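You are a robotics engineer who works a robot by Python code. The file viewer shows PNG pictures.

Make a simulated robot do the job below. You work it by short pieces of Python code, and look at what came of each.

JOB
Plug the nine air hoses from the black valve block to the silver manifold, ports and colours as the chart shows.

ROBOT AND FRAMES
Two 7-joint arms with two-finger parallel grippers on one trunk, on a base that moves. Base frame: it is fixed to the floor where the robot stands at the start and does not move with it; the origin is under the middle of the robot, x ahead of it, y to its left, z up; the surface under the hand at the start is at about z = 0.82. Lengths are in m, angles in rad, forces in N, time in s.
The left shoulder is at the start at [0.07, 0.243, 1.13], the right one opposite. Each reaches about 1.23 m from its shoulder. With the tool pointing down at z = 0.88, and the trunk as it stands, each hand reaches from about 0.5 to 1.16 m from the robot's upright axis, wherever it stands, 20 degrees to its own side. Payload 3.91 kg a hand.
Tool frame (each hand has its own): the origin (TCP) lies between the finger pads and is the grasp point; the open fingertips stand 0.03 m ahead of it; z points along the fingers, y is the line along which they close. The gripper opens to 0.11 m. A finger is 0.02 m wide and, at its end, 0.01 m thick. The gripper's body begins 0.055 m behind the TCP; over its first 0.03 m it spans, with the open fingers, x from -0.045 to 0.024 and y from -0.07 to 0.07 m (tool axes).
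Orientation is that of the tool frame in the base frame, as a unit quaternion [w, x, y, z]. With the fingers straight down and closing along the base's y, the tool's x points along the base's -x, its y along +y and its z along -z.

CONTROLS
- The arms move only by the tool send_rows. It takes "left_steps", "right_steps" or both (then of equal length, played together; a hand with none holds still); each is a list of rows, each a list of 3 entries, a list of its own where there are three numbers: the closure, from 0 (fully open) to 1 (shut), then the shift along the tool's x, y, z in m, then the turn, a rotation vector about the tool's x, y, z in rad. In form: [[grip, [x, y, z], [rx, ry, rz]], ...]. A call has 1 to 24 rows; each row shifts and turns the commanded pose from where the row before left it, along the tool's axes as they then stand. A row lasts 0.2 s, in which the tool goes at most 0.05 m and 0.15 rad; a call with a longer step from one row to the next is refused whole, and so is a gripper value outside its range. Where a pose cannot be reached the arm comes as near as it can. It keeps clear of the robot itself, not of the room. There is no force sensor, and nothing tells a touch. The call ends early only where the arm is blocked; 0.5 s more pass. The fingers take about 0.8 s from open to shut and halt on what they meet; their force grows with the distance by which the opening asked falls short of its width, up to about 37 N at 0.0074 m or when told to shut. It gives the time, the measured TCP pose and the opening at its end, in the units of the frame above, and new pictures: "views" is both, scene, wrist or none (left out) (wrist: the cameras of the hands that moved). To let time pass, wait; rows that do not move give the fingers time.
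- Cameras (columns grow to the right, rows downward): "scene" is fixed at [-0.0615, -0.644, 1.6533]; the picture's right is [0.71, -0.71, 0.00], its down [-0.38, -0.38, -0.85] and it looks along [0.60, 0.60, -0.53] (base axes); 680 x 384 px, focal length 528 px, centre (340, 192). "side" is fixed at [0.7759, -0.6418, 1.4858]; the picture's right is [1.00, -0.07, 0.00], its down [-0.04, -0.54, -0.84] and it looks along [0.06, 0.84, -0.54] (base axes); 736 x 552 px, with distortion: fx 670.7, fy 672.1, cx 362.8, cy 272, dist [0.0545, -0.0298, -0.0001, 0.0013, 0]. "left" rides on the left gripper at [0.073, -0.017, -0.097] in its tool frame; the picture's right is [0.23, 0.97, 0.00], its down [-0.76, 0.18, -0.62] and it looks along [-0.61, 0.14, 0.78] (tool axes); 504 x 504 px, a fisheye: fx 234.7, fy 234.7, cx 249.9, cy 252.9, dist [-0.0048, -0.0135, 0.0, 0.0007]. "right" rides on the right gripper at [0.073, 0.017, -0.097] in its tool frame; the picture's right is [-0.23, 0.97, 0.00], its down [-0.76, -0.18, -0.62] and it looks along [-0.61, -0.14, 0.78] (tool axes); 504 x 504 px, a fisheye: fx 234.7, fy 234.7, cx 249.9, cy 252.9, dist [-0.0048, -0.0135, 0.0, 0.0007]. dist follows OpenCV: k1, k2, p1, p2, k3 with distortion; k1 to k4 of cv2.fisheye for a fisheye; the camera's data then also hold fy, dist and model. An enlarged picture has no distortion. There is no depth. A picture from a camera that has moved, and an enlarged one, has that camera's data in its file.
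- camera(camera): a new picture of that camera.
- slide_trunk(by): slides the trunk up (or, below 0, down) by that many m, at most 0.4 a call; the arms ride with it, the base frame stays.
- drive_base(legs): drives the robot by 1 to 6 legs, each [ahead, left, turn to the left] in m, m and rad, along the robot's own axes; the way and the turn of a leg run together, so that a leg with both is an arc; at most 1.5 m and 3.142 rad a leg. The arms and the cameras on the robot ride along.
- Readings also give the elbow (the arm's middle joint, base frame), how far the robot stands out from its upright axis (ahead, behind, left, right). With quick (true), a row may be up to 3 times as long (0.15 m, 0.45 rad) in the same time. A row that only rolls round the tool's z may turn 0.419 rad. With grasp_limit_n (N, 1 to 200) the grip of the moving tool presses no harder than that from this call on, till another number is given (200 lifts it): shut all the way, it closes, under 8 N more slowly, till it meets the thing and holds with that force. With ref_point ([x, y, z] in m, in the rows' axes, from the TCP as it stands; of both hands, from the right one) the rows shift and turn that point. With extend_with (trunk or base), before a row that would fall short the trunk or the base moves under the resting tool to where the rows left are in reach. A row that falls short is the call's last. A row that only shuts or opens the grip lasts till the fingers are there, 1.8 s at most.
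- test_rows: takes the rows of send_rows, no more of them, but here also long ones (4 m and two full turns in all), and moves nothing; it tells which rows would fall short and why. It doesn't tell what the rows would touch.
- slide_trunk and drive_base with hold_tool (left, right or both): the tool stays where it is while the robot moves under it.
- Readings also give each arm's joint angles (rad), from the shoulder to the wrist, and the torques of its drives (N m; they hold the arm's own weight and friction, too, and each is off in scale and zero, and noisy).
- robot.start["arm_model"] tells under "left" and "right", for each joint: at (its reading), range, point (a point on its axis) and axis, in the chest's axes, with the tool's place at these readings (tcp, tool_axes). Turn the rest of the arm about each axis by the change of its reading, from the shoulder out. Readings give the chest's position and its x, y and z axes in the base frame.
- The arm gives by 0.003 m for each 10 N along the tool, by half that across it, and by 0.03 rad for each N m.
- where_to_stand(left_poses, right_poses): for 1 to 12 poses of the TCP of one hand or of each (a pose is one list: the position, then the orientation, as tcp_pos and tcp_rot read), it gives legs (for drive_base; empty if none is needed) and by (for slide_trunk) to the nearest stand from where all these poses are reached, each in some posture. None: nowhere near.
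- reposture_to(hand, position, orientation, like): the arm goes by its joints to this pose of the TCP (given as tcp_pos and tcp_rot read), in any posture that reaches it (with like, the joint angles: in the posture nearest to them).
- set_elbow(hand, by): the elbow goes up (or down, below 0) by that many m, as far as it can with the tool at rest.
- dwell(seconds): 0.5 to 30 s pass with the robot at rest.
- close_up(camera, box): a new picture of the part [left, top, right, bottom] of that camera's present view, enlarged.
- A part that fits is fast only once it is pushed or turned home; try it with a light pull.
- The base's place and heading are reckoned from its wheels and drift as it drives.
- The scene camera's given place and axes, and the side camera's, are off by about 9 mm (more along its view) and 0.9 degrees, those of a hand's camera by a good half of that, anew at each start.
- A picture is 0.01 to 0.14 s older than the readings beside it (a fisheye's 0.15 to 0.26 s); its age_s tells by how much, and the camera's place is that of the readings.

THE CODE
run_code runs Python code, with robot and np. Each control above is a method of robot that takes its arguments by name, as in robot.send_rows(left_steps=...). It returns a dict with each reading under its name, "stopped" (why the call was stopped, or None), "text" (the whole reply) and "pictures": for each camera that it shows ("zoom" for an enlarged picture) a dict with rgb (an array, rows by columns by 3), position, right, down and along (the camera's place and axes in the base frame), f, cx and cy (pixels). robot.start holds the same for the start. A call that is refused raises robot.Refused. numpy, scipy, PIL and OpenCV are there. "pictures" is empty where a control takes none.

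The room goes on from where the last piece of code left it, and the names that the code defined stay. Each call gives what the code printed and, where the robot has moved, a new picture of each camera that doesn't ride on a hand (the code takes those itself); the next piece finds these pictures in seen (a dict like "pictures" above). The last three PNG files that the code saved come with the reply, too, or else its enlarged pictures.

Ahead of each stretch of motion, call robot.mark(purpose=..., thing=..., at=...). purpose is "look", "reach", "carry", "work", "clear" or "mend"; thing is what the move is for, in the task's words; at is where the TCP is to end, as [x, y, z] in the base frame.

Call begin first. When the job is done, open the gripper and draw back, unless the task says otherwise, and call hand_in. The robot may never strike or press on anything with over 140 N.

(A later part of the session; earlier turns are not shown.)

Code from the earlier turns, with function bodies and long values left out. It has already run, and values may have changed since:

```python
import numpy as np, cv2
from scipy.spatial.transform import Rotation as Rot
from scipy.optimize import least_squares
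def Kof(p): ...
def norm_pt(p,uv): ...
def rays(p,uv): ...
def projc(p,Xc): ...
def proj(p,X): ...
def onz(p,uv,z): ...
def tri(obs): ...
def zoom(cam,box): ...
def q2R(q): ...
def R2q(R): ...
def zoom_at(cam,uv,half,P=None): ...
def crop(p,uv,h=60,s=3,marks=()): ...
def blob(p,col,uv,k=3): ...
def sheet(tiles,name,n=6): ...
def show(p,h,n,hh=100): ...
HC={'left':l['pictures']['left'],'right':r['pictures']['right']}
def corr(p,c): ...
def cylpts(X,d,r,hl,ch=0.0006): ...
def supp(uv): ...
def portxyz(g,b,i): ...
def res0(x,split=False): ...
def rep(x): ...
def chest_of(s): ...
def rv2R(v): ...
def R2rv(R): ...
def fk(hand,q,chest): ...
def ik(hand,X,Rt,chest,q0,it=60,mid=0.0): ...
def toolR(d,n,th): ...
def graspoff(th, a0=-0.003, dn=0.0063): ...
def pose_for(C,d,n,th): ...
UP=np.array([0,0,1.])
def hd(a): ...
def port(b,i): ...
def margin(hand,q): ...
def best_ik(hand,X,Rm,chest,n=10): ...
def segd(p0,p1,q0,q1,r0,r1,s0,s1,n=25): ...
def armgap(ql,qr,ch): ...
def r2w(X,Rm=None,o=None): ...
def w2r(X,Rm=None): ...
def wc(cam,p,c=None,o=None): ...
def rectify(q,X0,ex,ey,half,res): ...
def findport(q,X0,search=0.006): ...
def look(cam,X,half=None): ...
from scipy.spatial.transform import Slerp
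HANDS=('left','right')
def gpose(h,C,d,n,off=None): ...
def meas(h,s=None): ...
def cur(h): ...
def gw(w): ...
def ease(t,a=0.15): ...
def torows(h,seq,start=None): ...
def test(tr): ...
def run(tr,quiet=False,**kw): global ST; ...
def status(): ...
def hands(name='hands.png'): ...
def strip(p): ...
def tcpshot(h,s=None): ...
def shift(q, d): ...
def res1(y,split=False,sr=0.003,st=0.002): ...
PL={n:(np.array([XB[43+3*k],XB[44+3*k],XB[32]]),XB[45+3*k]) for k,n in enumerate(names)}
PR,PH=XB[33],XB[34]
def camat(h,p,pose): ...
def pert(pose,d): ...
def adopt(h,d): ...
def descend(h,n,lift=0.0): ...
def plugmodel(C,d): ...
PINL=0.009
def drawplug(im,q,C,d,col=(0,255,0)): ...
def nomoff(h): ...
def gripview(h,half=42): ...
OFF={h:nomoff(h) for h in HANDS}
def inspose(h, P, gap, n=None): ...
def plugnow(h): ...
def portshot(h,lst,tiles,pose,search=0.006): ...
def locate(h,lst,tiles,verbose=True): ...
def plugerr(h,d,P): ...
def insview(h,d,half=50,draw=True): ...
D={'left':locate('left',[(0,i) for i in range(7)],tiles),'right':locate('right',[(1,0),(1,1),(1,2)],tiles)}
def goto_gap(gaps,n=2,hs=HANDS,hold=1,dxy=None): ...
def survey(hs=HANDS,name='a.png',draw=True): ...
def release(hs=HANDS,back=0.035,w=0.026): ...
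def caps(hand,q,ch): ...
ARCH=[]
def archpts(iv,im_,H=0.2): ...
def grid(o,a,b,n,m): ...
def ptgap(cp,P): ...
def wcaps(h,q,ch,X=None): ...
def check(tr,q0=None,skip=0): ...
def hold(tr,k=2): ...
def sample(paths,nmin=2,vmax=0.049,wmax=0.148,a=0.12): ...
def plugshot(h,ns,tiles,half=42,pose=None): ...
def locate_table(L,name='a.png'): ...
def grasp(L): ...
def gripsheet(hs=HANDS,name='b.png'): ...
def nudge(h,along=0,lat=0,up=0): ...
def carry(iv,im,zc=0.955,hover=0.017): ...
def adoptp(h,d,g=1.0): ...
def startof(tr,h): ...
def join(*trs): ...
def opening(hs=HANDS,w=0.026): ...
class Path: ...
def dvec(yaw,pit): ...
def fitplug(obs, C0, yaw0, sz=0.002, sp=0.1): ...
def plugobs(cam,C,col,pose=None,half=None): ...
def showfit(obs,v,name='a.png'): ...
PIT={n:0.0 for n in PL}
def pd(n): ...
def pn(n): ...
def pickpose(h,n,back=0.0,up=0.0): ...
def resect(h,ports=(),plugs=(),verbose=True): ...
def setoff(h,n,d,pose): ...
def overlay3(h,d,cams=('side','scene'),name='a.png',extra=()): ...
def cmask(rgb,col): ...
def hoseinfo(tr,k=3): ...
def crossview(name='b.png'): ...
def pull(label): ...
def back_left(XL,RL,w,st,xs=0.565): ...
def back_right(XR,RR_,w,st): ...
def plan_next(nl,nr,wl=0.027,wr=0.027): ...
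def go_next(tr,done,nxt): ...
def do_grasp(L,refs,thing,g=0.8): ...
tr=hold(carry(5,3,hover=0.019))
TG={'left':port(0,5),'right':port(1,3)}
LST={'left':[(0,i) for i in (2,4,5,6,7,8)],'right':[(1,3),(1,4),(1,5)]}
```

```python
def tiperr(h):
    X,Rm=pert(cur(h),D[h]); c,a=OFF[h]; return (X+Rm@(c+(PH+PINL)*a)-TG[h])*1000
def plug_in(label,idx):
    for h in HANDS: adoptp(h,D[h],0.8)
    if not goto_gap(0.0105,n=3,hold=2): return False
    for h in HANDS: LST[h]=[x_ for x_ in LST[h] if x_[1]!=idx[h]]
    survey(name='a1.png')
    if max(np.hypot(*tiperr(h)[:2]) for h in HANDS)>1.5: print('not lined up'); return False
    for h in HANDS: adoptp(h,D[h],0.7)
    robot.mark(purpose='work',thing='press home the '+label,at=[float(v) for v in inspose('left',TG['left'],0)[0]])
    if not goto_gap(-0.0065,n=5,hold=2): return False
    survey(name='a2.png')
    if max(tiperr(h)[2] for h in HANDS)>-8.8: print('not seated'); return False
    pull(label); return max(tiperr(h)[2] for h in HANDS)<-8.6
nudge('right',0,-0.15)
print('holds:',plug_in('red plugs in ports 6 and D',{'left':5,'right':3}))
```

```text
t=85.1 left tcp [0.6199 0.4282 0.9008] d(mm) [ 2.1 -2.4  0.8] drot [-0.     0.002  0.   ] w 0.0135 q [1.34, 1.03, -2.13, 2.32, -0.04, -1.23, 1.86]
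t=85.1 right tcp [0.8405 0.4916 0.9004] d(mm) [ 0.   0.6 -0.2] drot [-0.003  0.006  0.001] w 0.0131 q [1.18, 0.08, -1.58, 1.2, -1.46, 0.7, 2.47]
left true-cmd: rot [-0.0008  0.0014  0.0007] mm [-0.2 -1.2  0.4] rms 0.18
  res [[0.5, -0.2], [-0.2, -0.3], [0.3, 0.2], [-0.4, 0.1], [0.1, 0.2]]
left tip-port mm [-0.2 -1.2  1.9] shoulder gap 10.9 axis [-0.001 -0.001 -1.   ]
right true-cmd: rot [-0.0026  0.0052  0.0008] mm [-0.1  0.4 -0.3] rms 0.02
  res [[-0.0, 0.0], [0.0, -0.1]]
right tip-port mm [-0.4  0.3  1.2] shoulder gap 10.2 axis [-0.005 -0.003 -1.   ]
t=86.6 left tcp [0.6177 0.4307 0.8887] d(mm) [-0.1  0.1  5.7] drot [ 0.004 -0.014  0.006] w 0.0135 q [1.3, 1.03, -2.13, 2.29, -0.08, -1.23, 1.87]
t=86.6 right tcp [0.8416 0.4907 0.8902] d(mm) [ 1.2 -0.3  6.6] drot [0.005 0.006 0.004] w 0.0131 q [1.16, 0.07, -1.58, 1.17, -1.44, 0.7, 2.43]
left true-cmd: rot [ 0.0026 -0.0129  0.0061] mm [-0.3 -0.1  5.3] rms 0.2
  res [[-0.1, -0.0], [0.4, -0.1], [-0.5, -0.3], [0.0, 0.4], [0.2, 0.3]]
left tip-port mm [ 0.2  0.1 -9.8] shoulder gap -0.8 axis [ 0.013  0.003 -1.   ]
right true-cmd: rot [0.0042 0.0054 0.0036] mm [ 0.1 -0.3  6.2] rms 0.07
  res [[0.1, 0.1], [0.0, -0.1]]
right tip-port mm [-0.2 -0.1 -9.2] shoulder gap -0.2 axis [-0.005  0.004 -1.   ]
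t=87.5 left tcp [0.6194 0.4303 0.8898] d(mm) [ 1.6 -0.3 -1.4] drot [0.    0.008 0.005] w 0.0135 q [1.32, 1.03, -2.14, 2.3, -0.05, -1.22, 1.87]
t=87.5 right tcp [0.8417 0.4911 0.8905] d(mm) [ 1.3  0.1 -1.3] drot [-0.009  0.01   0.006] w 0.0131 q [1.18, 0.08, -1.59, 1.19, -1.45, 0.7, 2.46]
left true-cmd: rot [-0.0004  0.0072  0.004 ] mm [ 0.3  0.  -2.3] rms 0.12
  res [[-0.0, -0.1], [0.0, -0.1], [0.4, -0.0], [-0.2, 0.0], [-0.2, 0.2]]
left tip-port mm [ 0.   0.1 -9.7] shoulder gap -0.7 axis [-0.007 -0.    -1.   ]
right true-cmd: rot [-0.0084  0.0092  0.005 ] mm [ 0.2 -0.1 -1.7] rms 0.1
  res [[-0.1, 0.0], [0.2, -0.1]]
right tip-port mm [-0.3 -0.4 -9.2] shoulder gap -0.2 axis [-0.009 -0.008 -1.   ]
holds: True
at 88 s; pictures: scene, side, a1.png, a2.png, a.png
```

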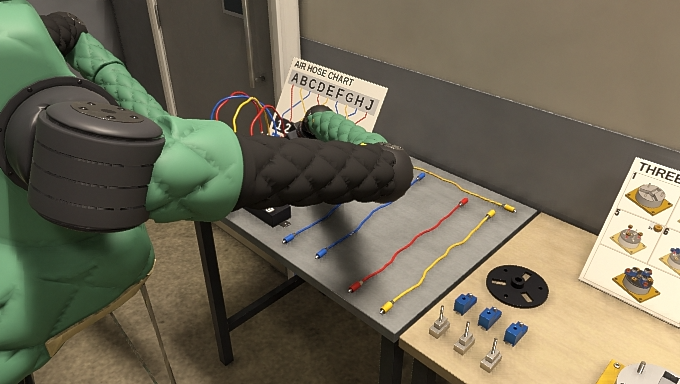

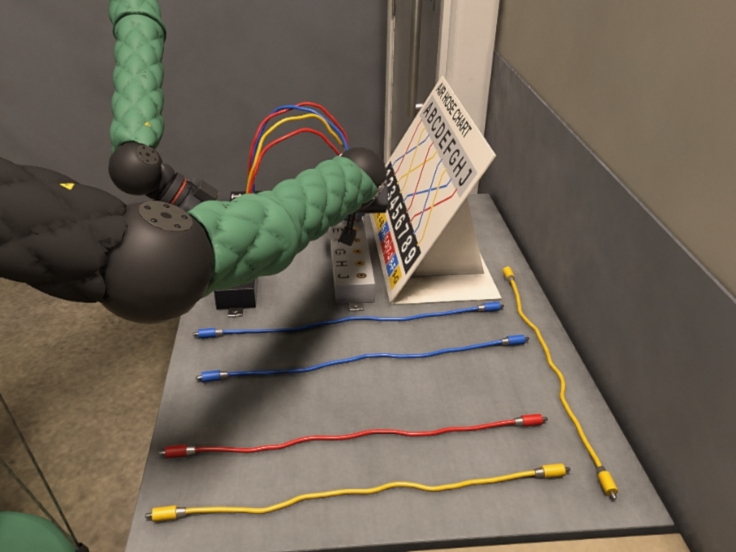

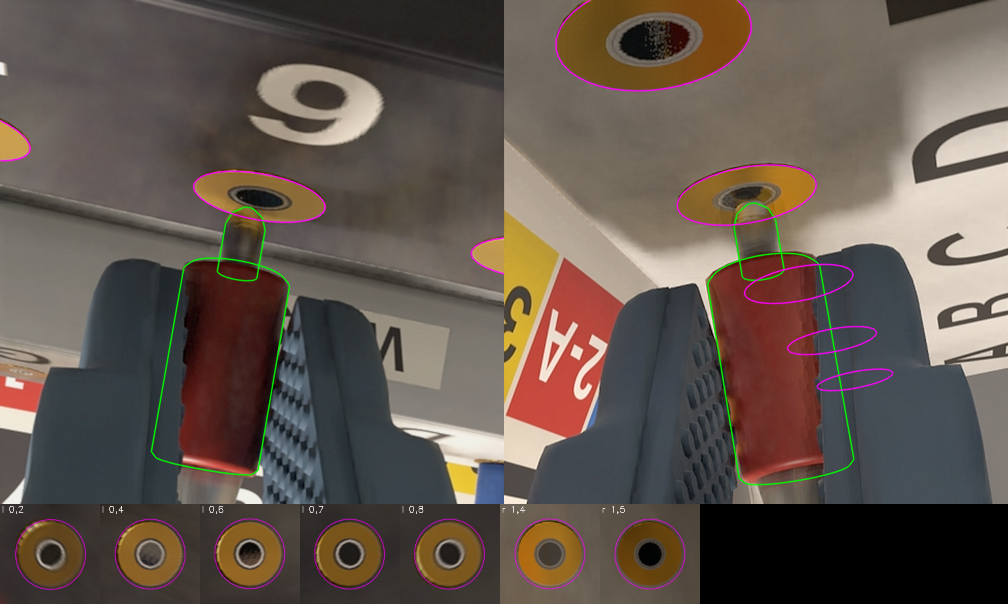

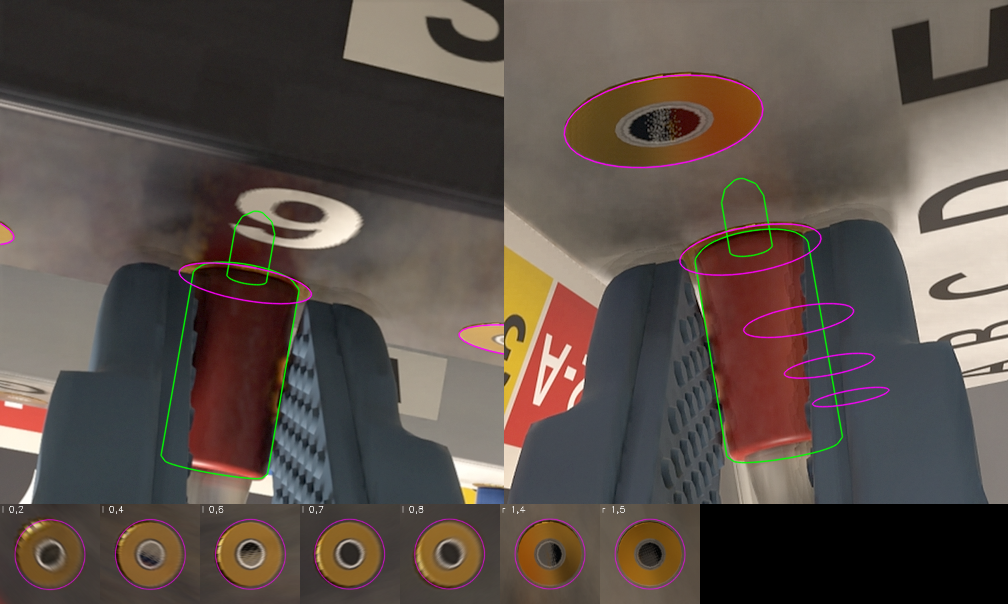

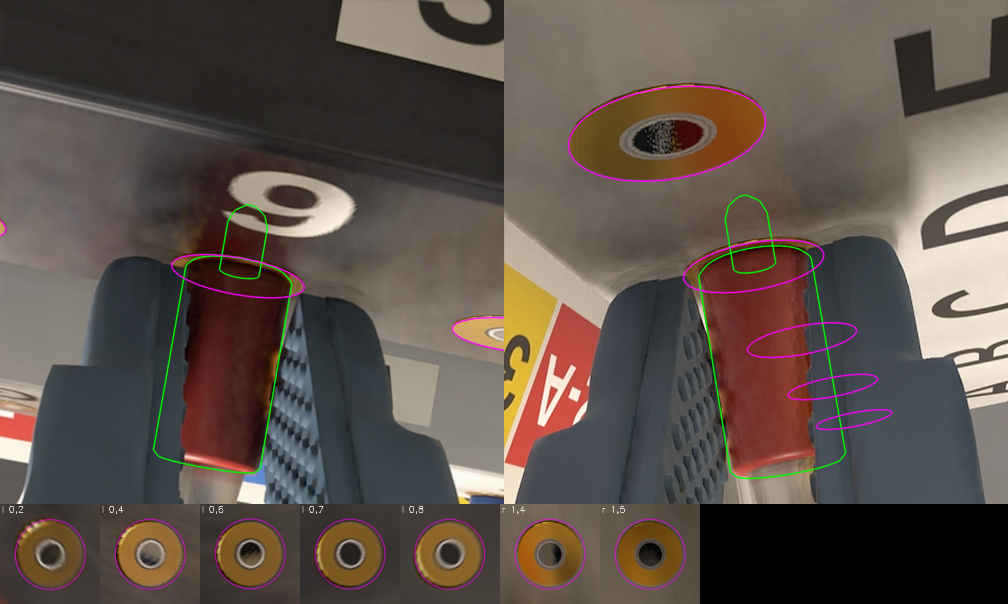

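```python
ARCH.append(archpts(5,3))
tr,ok=plan_next('Y2n','Y2f')
if ok:
    go_next(tr,'red air hose 6-D','both plugs of the yellow air hose for 3-E')
    locate_table({'left':['Y2n','R3n','B3n','B2n'],'right':['Y2f','R3f','B3f','Y3m']}); hands()
```

```text
rows 23 {'arms': (0.044, 3, 2, 20), 'left chart': (0.247, 6, 0), 'left blocks': (0.054, 6, 0), 'left arches': (0.048, 7, 0), 'right chart': (0.031, 4, 0), 'right blocks': (0.024, 5, 0), 'right arches': (0.029, 7, 0)} margins {'left': (0.08, 4, 5), 'right': (0.36, 5, 19)}
   end {'left': ([1.13, -0.03, -1.63, 1.32, 1.85, -1.53, 1.39], [0.59, 0.36, 1.12]), 'right': ([1.42, 0.63, -2.0, 1.34, -2.5, 0.58, 1.35], [0.55, -0.36, 1.27])}
every row is in reach
rows 1 {'arms': (0.037, 3, 2, 0), 'left chart': (0.282, 1, 0), 'left blocks': (0.161, 1, 0), 'left arches': (0.098, 0, 0), 'right chart': (0.302, 4, 0), 'right blocks': (0.325, 4, 0), 'right arches': (0.546, 3, 0)} margins {'left': (0.36, 2, 0), 'right': (0.32, 5, 0)}
   end {'left': ([1.11, -0.04, -1.65, 1.25, 1.83, -1.52, 1.33], [0.58, 0.35, 1.11]), 'right': ([1.38, 0.62, -2.0, 1.3, -2.54, 0.55, 1.38], [0.55, -0.36, 1.25])}
t=93.8 left tcp [ 0.5931 -0.1208  0.8872] d(mm) [ 1.8 -1.3  0.9] drot [ 0.001 -0.004 -0.004] w 0.0262 q [1.14, -0.01, -1.62, 1.36, 1.83, -1.53, 1.41]
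t=93.8 right tcp [ 1.0322 -0.0913  0.8792] d(mm) [ 1.2  0.4 -1. ] drot [ 0.003 -0.001  0.004] w 0.0264 q [1.43, 0.64, -1.99, 1.37, -2.52, 0.6, 1.36]
left true-cmd: rot [ 0.0009 -0.0035 -0.0005] mm [ 1.2 -1.8  0.5] rms 0.22
right true-cmd: rot [ 0.0032 -0.0006  0.0042] mm [-0.9  0.3 -1.4] rms 0.19
at 94 s; pictures: scene, side, a.png, hands.png
```

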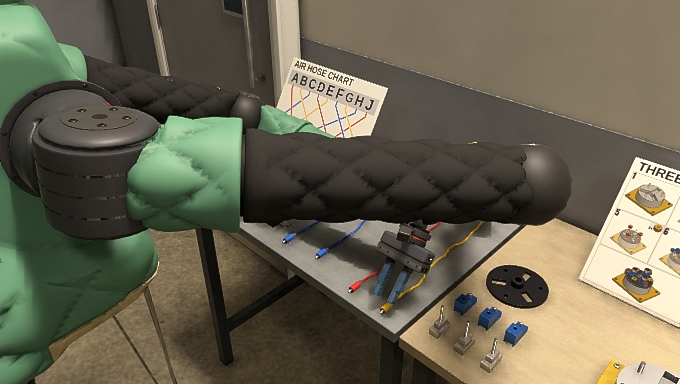

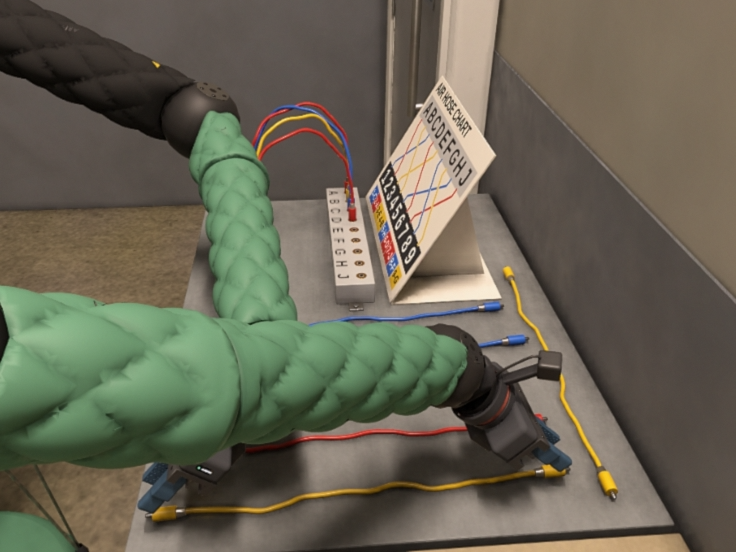

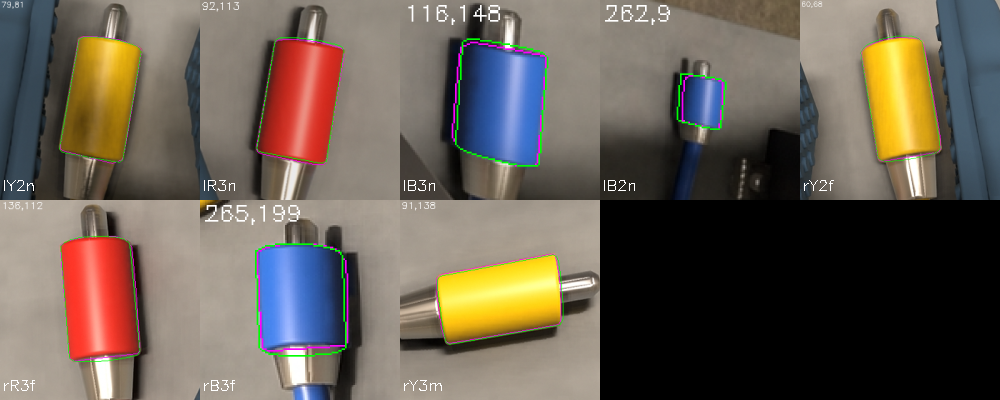

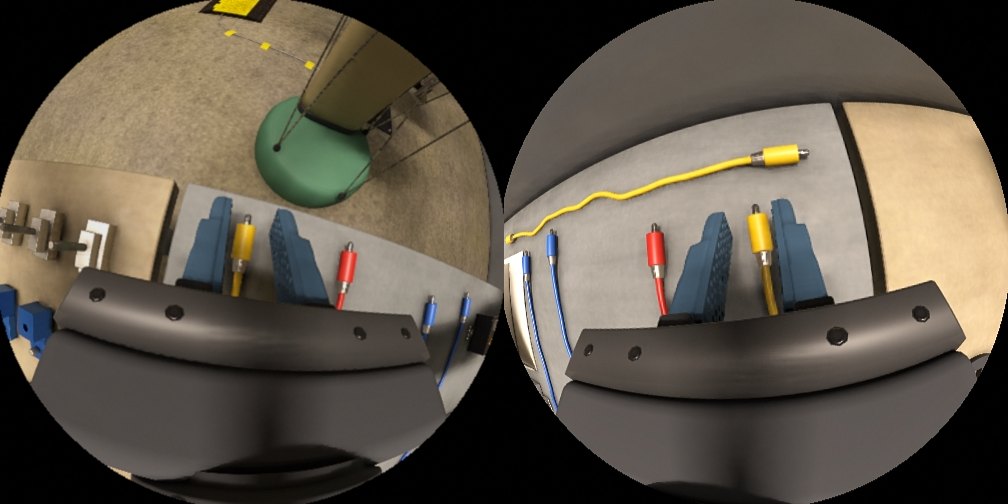

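```python
do_grasp({'left':'Y2n','right':'Y2f'},{'left':['R3n','B3n','B2n'],'right':['R3f','B3f','Y3m']},'both plugs of the yellow air hose for 3-E')
def carry_over(iv,im,y1,zc=0.968,hover=0.019,xs=0.6,rl=0.8,rr=0.75):
    # y1: y of the first fitted valve plug that the left hand has to pass
    Pv,Pm=port(0,iv),port(1,im); L0,R0=plugnow('left'),plugnow('right'); Le,Re=Pv+(PH+hover)*UP,Pm+(PH+hover)*UP
    f=lambda y_:0.12+0.7*(y_-L0[1])/(Le[1]-L0[1]); ya=min(y1-0.06,L0[1]+0.6*(Le[1]-L0[1])); sa=f(ya)
    pl=Path('left',[(0.11,L0+[0.0,0.004,0.04]),(sa,[xs,ya,zc]),(0.82,[xs+0.012,Le[1]-0.008,zc-0.005]),(0.92,Le+[-0.005,0,0.033]),(1,Le)],[(0.03,cur('left')[1]),(rl,inspose('left',Pv,hover)[1])],ref=OFF['left'][0])
    pr=Path('right',[(0.11,R0+[-0.02,0.004,0.04]),(sa,[0.865,R0[1]+(ya-L0[1])/(Le[1]-L0[1])*(Re[1]-R0[1]),zc]),(0.82,[Re[0],Re[1]-0.015,zc-0.005]),(0.92,Re+[0,-0.002,0.033]),(1,Re)],[(0.03,cur('right')[1]),(rr,inspose('right',Pm,hover)[1])],ref=OFF['right'][0])
    return hold(sample({'left':pl,'right':pr},a=0.08))
tr=carry_over(2,4,0.43); check(tr); t_=test(tr); hoseinfo(tr)
```

```text
rows 6 {'arms': (0.038, 3, 2, 3), 'left chart': (0.281, 1, 3), 'left blocks': (0.159, 1, 3), 'left arches': (0.095, 0, 0), 'right chart': (0.301, 4, 0), 'right blocks': (0.325, 4, 3), 'right arches': (0.545, 4, 0)} margins {'left': (0.38, 2, 1), 'right': (0.32, 5, 3)}
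   end {'left': ([1.1, -0.02, -1.63, 1.27, 1.82, -1.53, 1.33], [0.58, 0.35, 1.1]), 'right': ([1.39, 0.61, -1.99, 1.31, -2.54, 0.57, 1.37], [0.56, -0.36, 1.25])}
every row is in reach
t=95.4 left tcp [ 0.604  -0.1179  0.8509] d(mm) [ 0.7  0.8 -0.7] drot [ 0.002 -0.002 -0.002] w 0.0132 q [1.11, -0.02, -1.64, 1.29, 1.82, -1.52, 1.35]
t=95.4 right tcp [ 1.0332 -0.0928  0.8496] d(mm) [ 2.2 -1.1 -0.9] drot [ 0.006 -0.001  0.003] w 0.0129 q [1.38, 0.63, -1.97, 1.33, -2.56, 0.58, 1.37]
left true-cmd: rot [ 0.0013 -0.0018 -0.0014] mm [-0.5  1.  -0.4] rms 0.26
right true-cmd: rot [ 0.0051 -0.0008  0.0029] mm [-0.2 -1.3 -0.7] rms 0.17
left plug in hand: along -0.3 up 0.1 mm, tilt 0.002
right plug in hand: along 0.3 up 0.4 mm, tilt -0.001
rows 23 {'arms': (0.035, 3, 2, 0), 'left chart': (0.25, 6, 20), 'left blocks': (0.072, 6, 20), 'left arches': (0.06, 4, 20), 'right chart': (0.041, 4, 20), 'right blocks': (0.045, 5, 20), 'right arches': (0.065, 7, 19)} margins {'left': (0.07, 4, 15), 'right': (0.32, 5, 0)}
   end {'left': ([1.31, 1.31, -2.08, 2.27, -0.08, -0.93, 1.75], [0.26, 0.92, 1.29]), 'right': ([1.2, 0.13, -1.6, 1.24, -1.44, 0.7, 2.46], [0.61, -0.12, 1.15])}
every row is in reach
0 [ 0.587 -0.119  0.838] [ 1.046 -0.09   0.839] 0.46 [-1.   -0.07  0.  ] [ 1.    0.07 -0.  ]
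3 [ 0.587 -0.1    0.886] [ 1.013 -0.073  0.886] 0.426 [-0.96 -0.05 -0.27] [ 0.96 -0.14 -0.25]
6 [0.591 0.017 0.929] [0.95  0.026 0.929] 0.36 [-0.84 -0.04 -0.54] [ 0.81 -0.27 -0.52]
9 [0.596 0.158 0.957] [0.896 0.145 0.957] 0.301 [-0.69 -0.03 -0.72] [ 0.62 -0.3  -0.72]
12 [0.601 0.299 0.968] [0.863 0.261 0.968] 0.265 [-0.48 -0.02 -0.88] [ 0.37 -0.24 -0.9 ]
15 [0.604 0.442 0.967] [0.848 0.374 0.967] 0.253 [-0.24 -0.01 -0.97] [ 0.12 -0.1  -0.99]
18 [0.626 0.549 0.944] [0.841 0.468 0.944] 0.229 [-0.  0. -1.] [ 0.  0. -1.]
21 [0.64  0.551 0.892] [0.841 0.473 0.892] 0.215 [-0.  0. -1.] [ 0.  0. -1.]
at 95 s; pictures: scene, side, a.png, b.png
```

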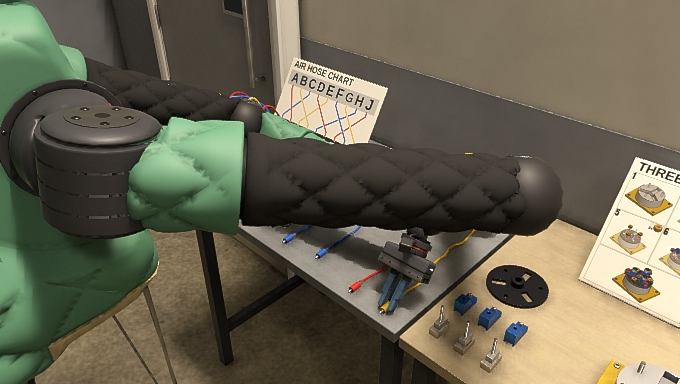

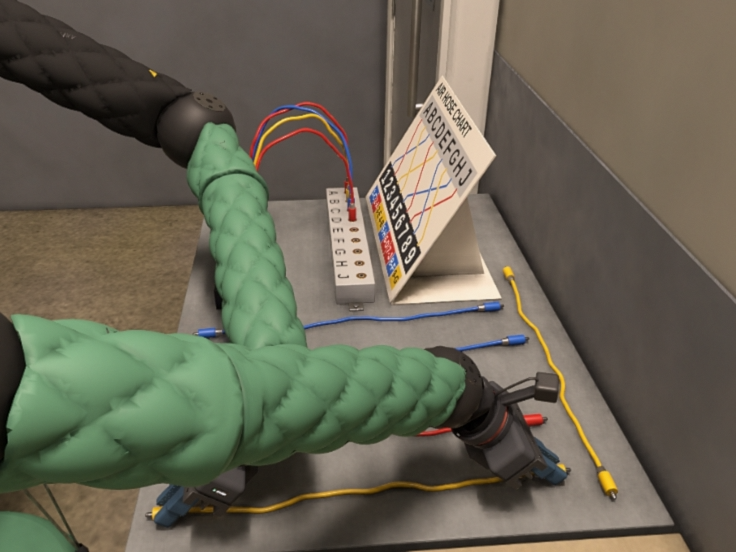

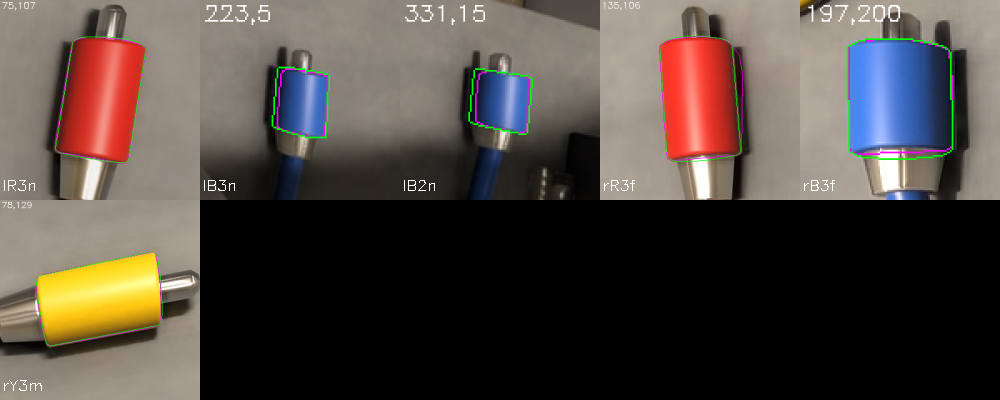

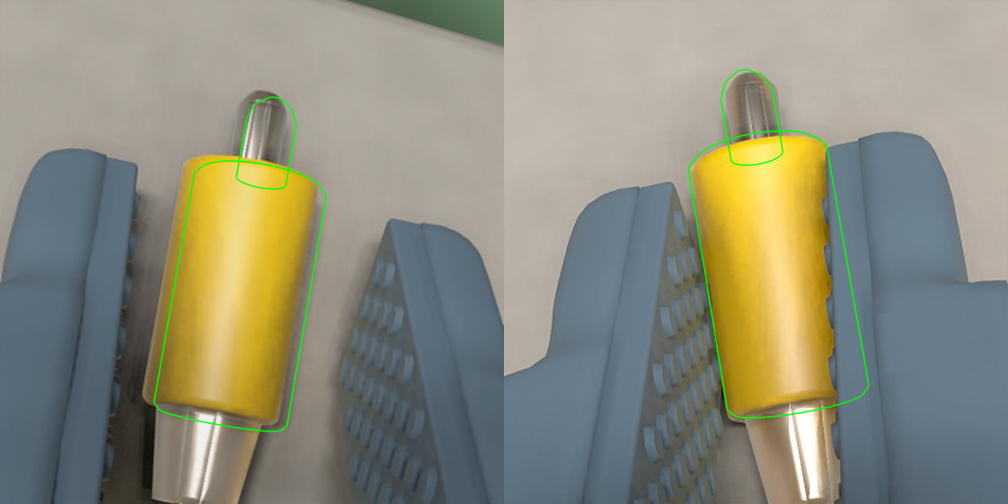

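```python
nudge('left',0.6); nudge('right',-0.4)
TG={'left':port(0,2),'right':port(1,4)}
tr=carry_over(2,4,0.43,rl=0.74); check(tr); t_=test(tr)
if 'every row' in t_['text']:
    robot.mark(purpose='carry',thing='yellow air hose to valve port 3 and manifold port E',at=[float(v) for v in inspose('left',TG['left'],0)[0]])
    run(tr)
    LST={'left':[(0,i) for i in (2,4,6,7)],'right':[(1,4),(1,5),(1,6)]}
    survey(); hands()
```

```text
rows 23 {'arms': (0.035, 3, 2, 0), 'left chart': (0.251, 6, 20), 'left blocks': (0.073, 6, 20), 'left arches': (0.06, 4, 20), 'right chart': (0.041, 4, 20), 'right blocks': (0.045, 5, 20), 'right arches': (0.065, 7, 19)} margins {'left': (0.05, 4, 15), 'right': (0.32, 5, 0)}
   end {'left': ([1.37, 1.31, -2.15, 2.27, -0.08, -0.93, 1.77], [0.27, 0.92, 1.3]), 'right': ([1.2, 0.13, -1.6, 1.24, -1.44, 0.7, 2.46], [0.61, -0.12, 1.15])}
every row is in reach
t=101.2 left tcp [0.6175 0.5521 0.9088] d(mm) [0.4 1.5 0.1] drot [-0.004 -0.004 -0.002] w 0.0131 q [1.38, 1.3, -2.15, 2.29, -0.08, -0.96, 1.76]
t=101.2 right tcp [0.845  0.4507 0.9106] d(mm) [ 3.9 -0.9  0.7] drot [-0.002  0.003 -0.003] w 0.0129 q [1.23, 0.15, -1.63, 1.27, -1.4, 0.68, 2.46]
left true-cmd: rot [-0.0037 -0.003  -0.0008] mm [-0.9  2.3 -1.1] rms 0.27
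  res [[0.5, -0.3], [-0.6, -0.1], [0.1, 0.4], [0.2, 0.6]]
left tip-port mm [-0.8  2.1  8.9] shoulder gap 17.9 axis [ 0.003 -0.004 -1.   ]
right true-cmd: rot [-0.0016  0.0026 -0.0028] mm [ 2.6 -0.3  0.4] rms 0.19
  res [[0.2, 0.2], [-0.4, -0.3], [0.3, 0.2]]
right tip-port mm [ 2.6 -0.3 10.4] shoulder gap 19.4 axis [-0.003 -0.002 -1.   ]
at 101 s; pictures: scene, side, a.png, hands.png
```

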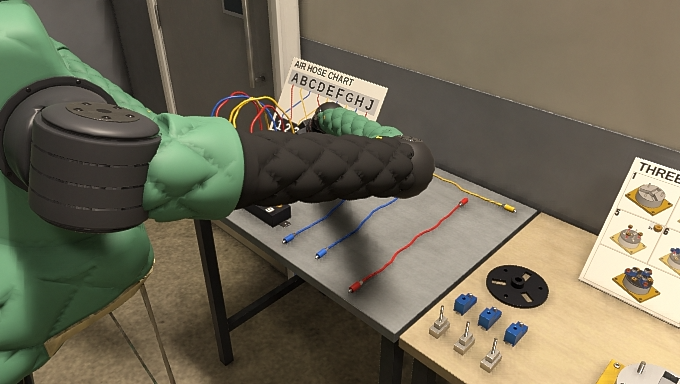

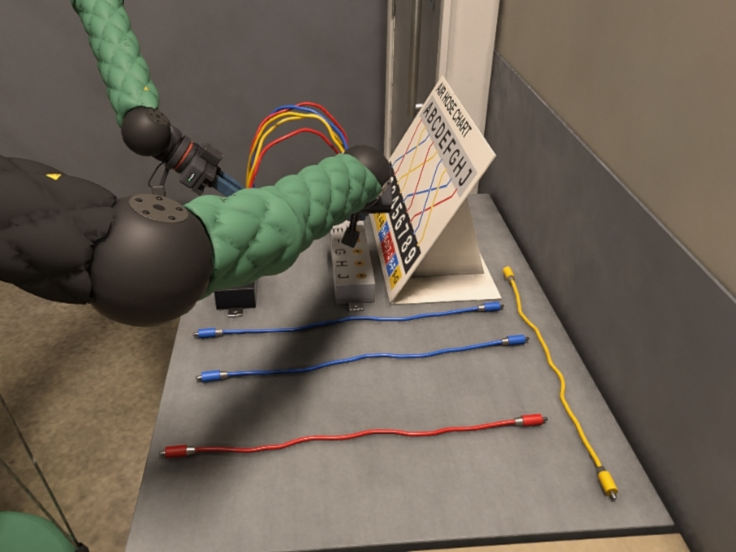

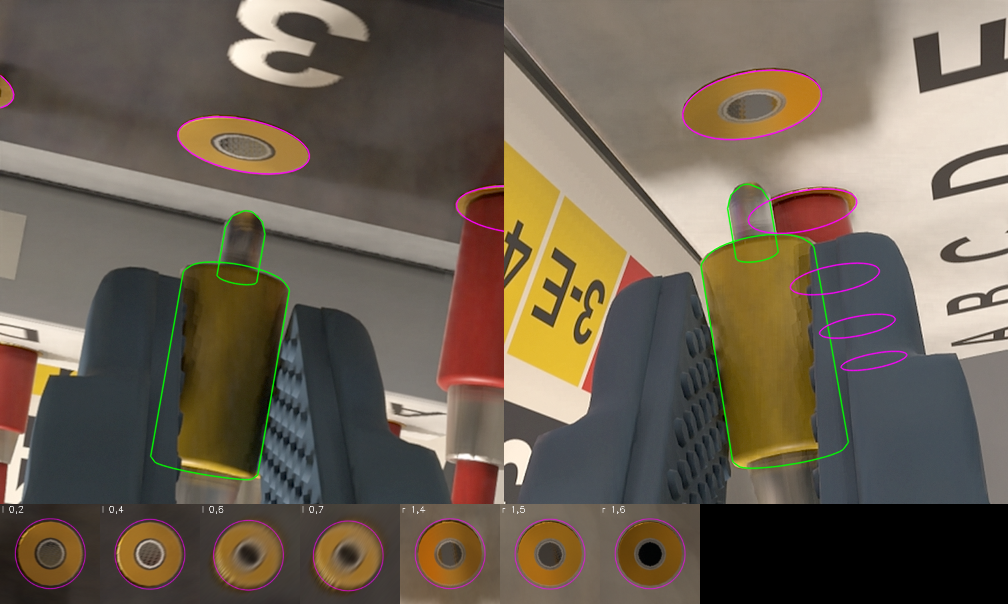

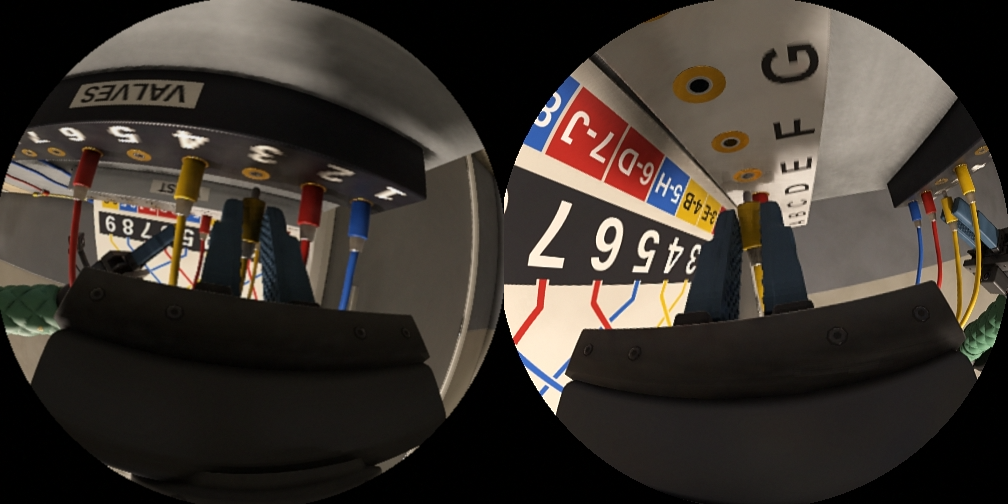

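```python
SEAT={(0,1):'R',(1,0):'R',(0,3):'Y',(1,1):'Y',(0,0):'B',(1,2):'B',(0,5):'R',(1,3):'R'}
def seatC(b,i): return port(b,i)+(PH-0.0004)*UP
def seatshot(h,lst,tiles,pose):
    obs=[]
    for b,i in lst:
        C=seatC(b,i)
        if HC.get(h) is None: HC[h]=robot.camera(camera=h)['pictures'][h]
        p=zoom_at(h,proj(camat(h,HC[h],pose),C+0.004*UP)[0],42); q=camat(h,p,pose)
        pr=proj(q,cylpts(C,-UP,PR,PH)); top,bot=proj(q,np.array([C+PH*UP,C-PH*UP])); up=(top-bot)/np.linalg.norm(top-bot)
        reg=np.zeros(p['rgb'].shape[:2],np.uint8); cv2.fillConvexPoly(reg,cv2.convexHull(np.round(proj(q,cylpts(C+0.0075*UP,-UP,PR+0.003,0.0085))).astype(np.int32)),1)
        pp=dict(p); pp['rgb']=p['rgb']*reg[...,None]
        hh=blob(pp,SEAT[b,i],proj(q,C+0.006*UP)[0],k=5)
        if hh is None: print('no blob',b,i); continue
        side=np.array([-up[1],up[0]]); dirs=np.array([np.cos(t)*up+np.sin(t)*side for t in np.radians([-75,-55,-35,35,55,75])])
        im=(255*(p['rgb']/255.)**0.7).astype(np.uint8); cv2.polylines(im,[np.round(hh).astype(np.int32)],True,(255,0,255),1); cv2.polylines(im,[cv2.convexHull(np.round(pr).astype(np.int32))],True,(0,255,0),1)
        t=cv2.resize(crop({'rgb':im},pr.mean(0),int(max(40,np.ptp(pr,axis=0).max()*0.7)),1),(150,150),interpolation=cv2.INTER_AREA); cv2.putText(t,f'{h[0]} {b},{i}',(2,145),0,0.45,(255,255,255),1); tiles.append(t)
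        obs.append((strip(p),C,dirs,(hh@dirs.T).max(0)))
    return obs
def resect2(h,ports,seats,verbose=True):
    P0=cur(h); Pm=meas(h); dm=np.r_[R2rv(Pm[1]@P0[1].T),Pm[0]-P0[0]-np.array([0.0015,-0.0003,0])]
    def f(d):
        r_=list(d/np.array([0.008]*3+[0.003,0.003,0.006]))+list((d-dm)/np.array([0.0015]*3+[0.0012]*3))
        for p,b,i,uv in ports: r_+=list((proj(camat(h,p,pert(P0,d)),port(b,i))[0]-uv)/1.0)
        for p,C,dirs,s in seats: r_+=list(((proj(camat(h,p,pert(P0,d)),cylpts(C,-UP,PR,PH))@dirs.T).max(0)-s)/3.0)
        return np.array(r_)
    s=least_squares(f,np.zeros(6),x_scale=0.001); s=least_squares(f,s.x,x_scale=0.001,loss='soft_l1'); d=s.x
    if verbose: print(h,'true-cmd: rot',d[:3].round(4),'mm',(d[3:]*1000).round(1),'res',s.fun[12:].round(1).tolist())
    return d
def locate(h,lst,tiles,verbose=True):
    pl_=[x_ for x_ in lst if x_ not in SEAT]; sl_=[x_ for x_ in lst if x_ in SEAT]
    d=resect2(h,portshot(h,pl_,[],meas(h),0.007),seatshot(h,sl_,[],meas(h)),False); pose=pert(cur(h),d)
    return resect2(h,portshot(h,pl_,tiles,pose,0.002),seatshot(h,sl_,tiles,pose),verbose)
tiles=[]
d=locate('left',[(0,0),(0,1),(0,3),(0,5)],tiles); plugerr('left',d,TG['left'])
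d=locate('right',[(1,4),(0,0),(0,1),(0,3)],tiles); plugerr('right',d,TG['right'])
sheet(tiles,'a.png',8)
```

```text
left true-cmd: rot [-0.0041 -0.0034 -0.0013] mm [-1.2  2.7 -1.3] res [0.4, -0.1, -0.2, -0.8, -0.9, -0.8, -0.9, -0.9, -0.4, 0.1, 0.1, 0.6, 0.7, 1.0, 1.5, 0.4, 0.2, -0.2, -0.3, -0.2, -0.4, -0.4, -0.1, 0.3]
left tip-port mm [-1.1  2.5  8.8] shoulder gap 17.8 axis [ 0.003 -0.004 -1.   ]
right true-cmd: rot [-0.0018  0.0028 -0.0027] mm [ 2.6 -0.3  0.5] res [-0.1, 0.0, 0.7, 0.5, 0.3, 0.0, -0.3, -0.5, 0.1, 0.0, -0.1, -0.1, -0.1, -0.2, -0.8, -0.6, -0.5, 0.4, 0.6, 0.4]
right tip-port mm [ 2.5 -0.4 10.4] shoulder gap 19.4 axis [-0.003 -0.002 -1.   ]
at 101 s; pictures: a.png
```

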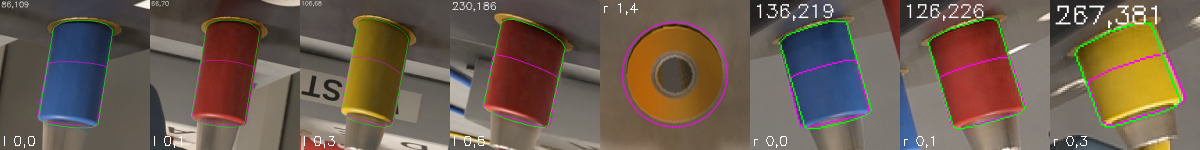

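```python
LST={'left':[(0,i) for i in (0,1,3,4,5,6)],'right':[(1,5),(1,6),(0,1)]}
print('holds:',plug_in('yellow plugs in ports 3 and E',{'left':2,'right':4}))
```

```text
t=102.5 left tcp [0.6173 0.5501 0.9003] d(mm) [ 0.2 -0.5  0.1] drot [-0.004 -0.001 -0.002] w 0.0131 q [1.36, 1.29, -2.14, 2.28, -0.1, -0.96, 1.78]
t=102.5 right tcp [0.8424 0.4525 0.9022] d(mm) [1.3 0.9 0.8] drot [-0.003  0.005 -0.001] w 0.0129 q [1.22, 0.15, -1.64, 1.26, -1.4, 0.67, 2.46]
left true-cmd: rot [-0.0055 -0.0009 -0.0007] mm [-1.3  0.8  0.7] res [-1.3, 0.5, 0.4, 0.2, 0.5, 0.2, -0.1, -0.6, -0.8, -0.9, -0.8, -0.9, -0.6, -0.2, 0.1, 0.3, 0.6, 0.7, 0.8, 0.0, -0.2, -0.4, -0.3, -0.3, -0.4, -0.8, -0.5, -0.0]
left tip-port mm [-1.2  0.6  2.2] shoulder gap 11.2 axis [ 0.001 -0.005 -1.   ]
right true-cmd: rot [-0.0024  0.0047 -0.0013] mm [-0.   1.2  0.5] res [-0.3, 0.2, 0.4, -0.3, 0.0, -0.1, -0.3, -0.0, 0.0, -0.1]
right tip-port mm [-0.2  1.1  2. ] shoulder gap 11.0 axis [-0.005 -0.002 -1.   ]
t=104.0 left tcp [0.6181 0.55   0.8888] d(mm) [ 1.  -0.6  5.6] drot [ 0.004 -0.014  0.006] w 0.0131 q [1.33, 1.27, -2.14, 2.26, -0.13, -0.97, 1.8]
t=104.0 right tcp [0.8428 0.4513 0.89  ] d(mm) [ 1.7 -0.3  5.6] drot [ 0.008 -0.001 -0.005] w 0.0129 q [1.2, 0.15, -1.63, 1.25, -1.4, 0.66, 2.43]
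left true-cmd: rot [ 0.0026 -0.014   0.0062] mm [-1.2 -0.2  5.7] res [-1.1, 0.1, -0.1, 0.4, 0.8, 0.3, -0.2, -1.1, -1.3, -1.3, -0.3, -0.8, -1.0, 4.2, 6.5, 4.9, 1.3, 1.1, 1.0, -0.8, -1.1, -1.2, -0.3, -0.3, -0.4, -0.6, -0.3, 0.1]
left tip-port mm [-0.6  0.1 -9.5] shoulder gap -0.5 axis [ 0.014  0.003 -1.   ]
right true-cmd: rot [ 0.0077 -0.0015 -0.0042] mm [-0.1 -0.3  5.8] res [-0.0, 0.2, 0.0, -0.1, 0.2, -0.1, -0.5, -0.6, -0.5, -0.4]
right tip-port mm [ 0.1 -0.  -9.5] shoulder gap -0.5 axis [ 0.001  0.008 -1.   ]
t=104.9 left tcp [0.619  0.5502 0.8905] d(mm) [ 1.9 -0.4 -0.9] drot [0.001 0.007 0.003] w 0.0131 q [1.34, 1.28, -2.13, 2.27, -0.1, -0.96, 1.78]
t=104.9 right tcp [0.843  0.4517 0.8904] d(mm) [ 1.9  0.1 -2.2] drot [-0.006  0.003 -0.003] w 0.0129 q [1.21, 0.15, -1.64, 1.26, -1.41, 0.66, 2.45]
left true-cmd: rot [-0.0003  0.0071  0.0028] mm [-0.4  0.  -1.9] res [-1.2, 0.1, 0.1, 0.6, 0.8, 0.3, -0.5, -1.5, -1.7, -1.5, -0.3, -0.8, -1.0, 3.8, 6.0, 4.4, 1.3, 1.2, 1.0, -1.0, -1.3, -1.1, -0.4, -0.4, -0.3, -0.4, -0.2, 0.2]
left tip-port mm [-0.7  0.1 -9.3] shoulder gap -0.3 axis [-0.007 -0.    -1.   ]
right true-cmd: rot [-0.0055  0.0028 -0.003 ] mm [ 0.1  0.  -2.1] res [-0.0, 0.1, 0.0, -0.1, 0.2, 0.0, -0.2, -0.0, -0.0, -0.1]
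right tip-port mm [ 0.1 -0.2 -9.5] shoulder gap -0.5 axis [-0.003 -0.006 -1.   ]
holds: True
at 105 s; pictures: scene, side, a1.png, a2.png, a.png
```

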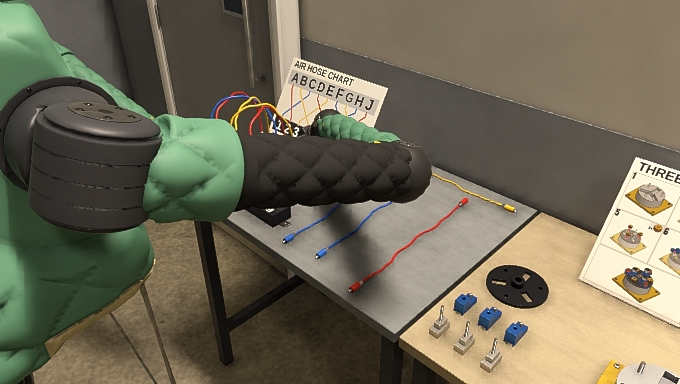

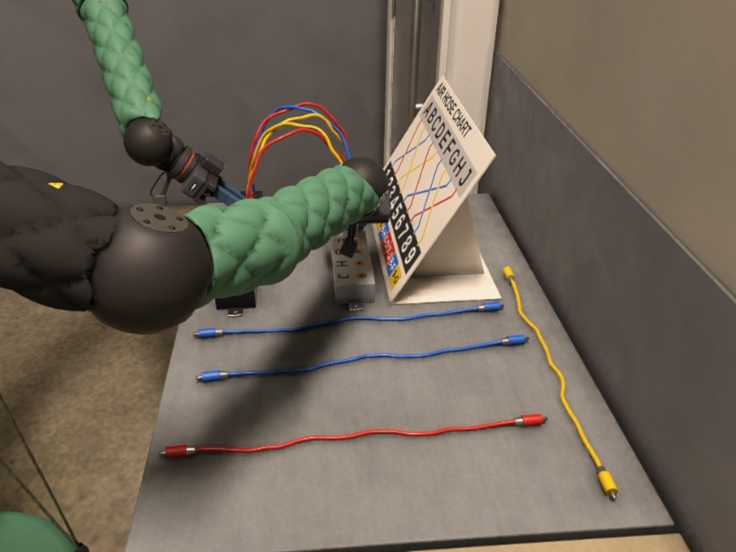

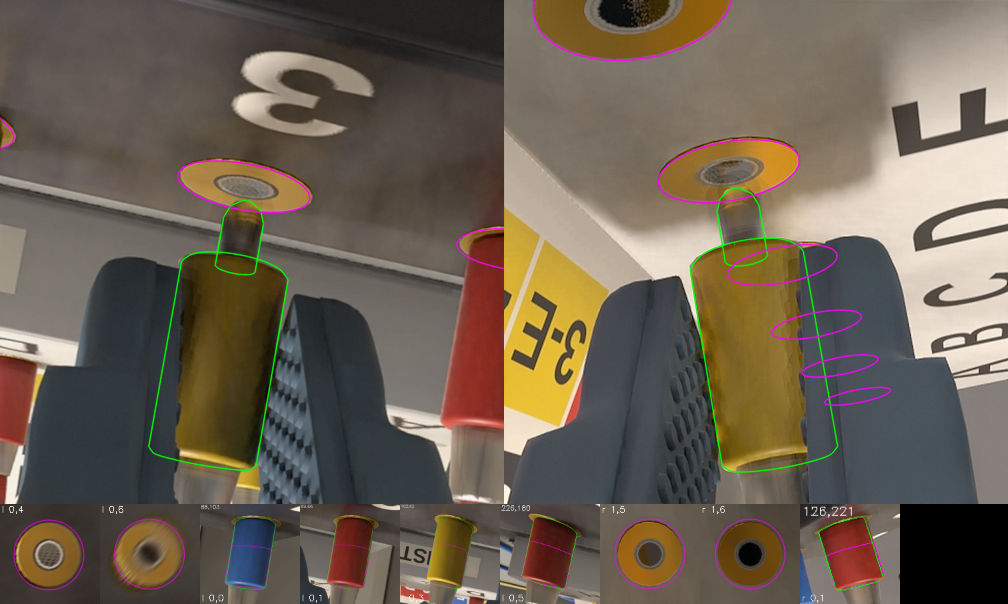

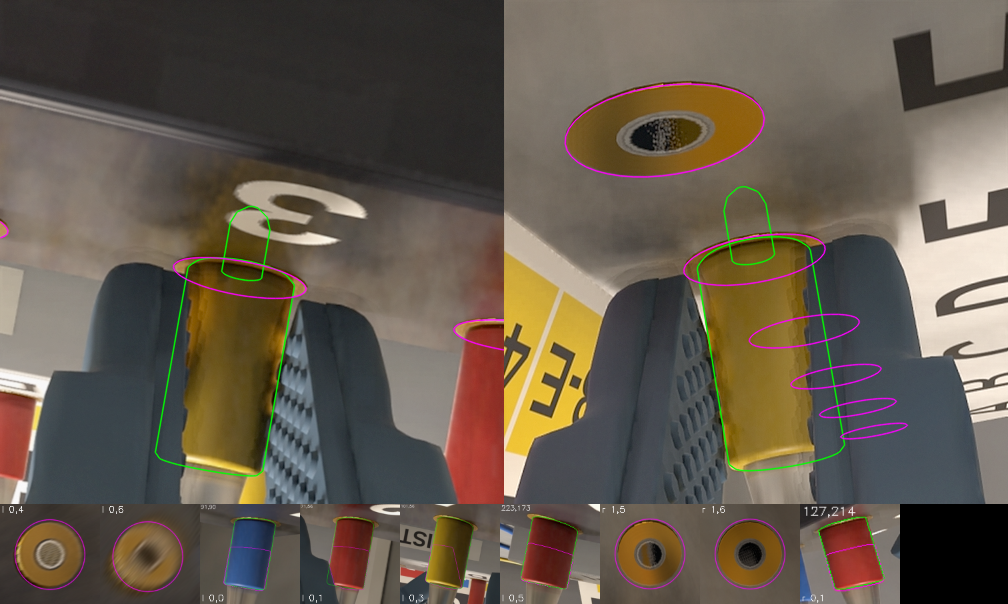

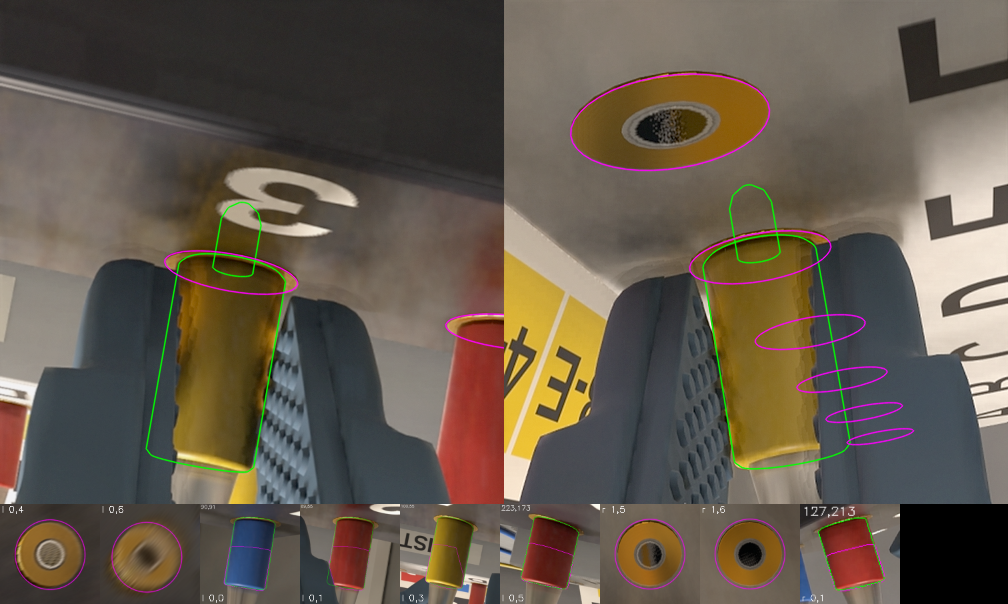

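```python
ARCH.append(archpts(2,4)); SEAT.update({(0,2):'Y',(1,4):'Y'})
op=opening(); sl,sr=op['left'][-1],op['right'][-1]
XL,RL=pickpose('left','B2n',-0.012,0.035)
PLB2f=PL['B2f']; PL['B2x']=(np.array([0.94,0.228,0.8282]),np.radians(17)); PIT['B2x']=0.0
XR,RR_=pickpose('right','B2x',0.0,0.04)
Rh=Slerp([0,1],Rot.from_matrix([sr[1],RR_]))(0.45).as_matrix()
pr=Path('right',[(0.13,sr[0]-0.04*sr[1][:,2]),(0.45,[0.85,0.31,0.955]),(0.85,[0.90,0.19,0.955])],[(0.2,sr[1]),(0.85,Rh)],start=sr)
pl=Path('left',[(0.12,sl[0]-0.04*sl[1][:,2]),(0.3,[0.565,0.49,0.945]),(0.68,[0.56,0.29,0.95]),(0.9,XL+[-0.012,0.01,0.025]),(1,XL)],[(0.15,sl[1]),(1,RL)],start=sl)
tr=join(op,hold(sample({'left':pl,'right':pr},a=0.1))); qq=check(tr); t_=test(tr)
qq=check({'left':[(*pickpose('left','B2n'),0)]},qq)
Ld=gpose('left',[0.50,0.10,0.85],hd(np.radians(197)),UP)
t2=sample({'left':Path('left',[(0.15,pickpose('left','B2n')[0]+[-0.008,-0.003,0.018]),(0.7,Ld[0])],[(0.1,pickpose('left','B2n')[1]),(0.7,Ld[1])],start=(*pickpose('left','B2n'),1)),
           'right':Path('right',[(0.3,tr['right'][-1][0]),(1,XR)],[(0.2,Rh),(1,RR_)],start=tr['right'][-1])})
qq=check(t2,qq); check({'right':[(*pickpose('right','B2x'),0)]},qq);
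```

```text
rows 18 {'arms': (0.082, 3, 7, 15), 'left chart': (0.217, 3, 15), 'left blocks': (0.054, 6, 0), 'left arches': (0.035, 2, 15), 'right chart': (0.032, 4, 0), 'right blocks': (0.025, 5, 0), 'right arches': (0.036, 7, 0)} margins {'left': (0.09, 4, 5), 'right': (0.54, 2, 0)}
   end {'left': ([1.35, 0.53, -1.9, 1.76, 1.98, -1.38, 1.2], [0.57, 0.66, 1.23]), 'right': ([1.44, 0.46, -1.79, 1.5, -1.67, 0.86, 1.79], [0.6, -0.28, 1.27])}
every row is in reach
rows 1 {'arms': (0.075, 3, 7, 0), 'left chart': (0.19, 3, 0), 'left blocks': (0.024, 4, 0), 'left arches': (0.012, 2, 0)} margins {'left': (0.63, 6, 0), 'right': (9,)}
   end {'left': ([1.31, 0.5, -1.91, 1.69, 1.96, -1.37, 1.15], [0.57, 0.65, 1.21])}
rows 11 {'arms': (0.065, 3, 2, 10), 'left chart': (0.203, 3, 0), 'left blocks': (0.04, 4, 0), 'left arches': (0.023, 2, 0), 'right chart': (0.038, 6, 10), 'right blocks': (0.062, 4, 10), 'right arches': (0.194, 4, 10)} margins {'left': (0.63, 6, 0), 'right': (0.25, 5, 10)}
   end {'left': ([1.29, 0.42, -1.9, 1.86, 1.92, -1.14, 1.56], [0.59, 0.6, 1.19]), 'right': ([1.48, 0.33, -2.07, 1.53, -2.62, 0.77, 1.58], [0.62, -0.21, 1.28])}
rows 1 {'arms': (0.056, 3, 2, 0), 'right chart': (0.041, 6, 0), 'right blocks': (0.027, 4, 0), 'right arches': (0.192, 4, 0)} margins {'left': (9,), 'right': (0.2, 5, 0)}
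   end {'right': ([1.42, 0.31, -2.08, 1.47, -2.67, 0.75, 1.6], [0.62, -0.2, 1.25])}
at 105 s; pictures: scene, side
```

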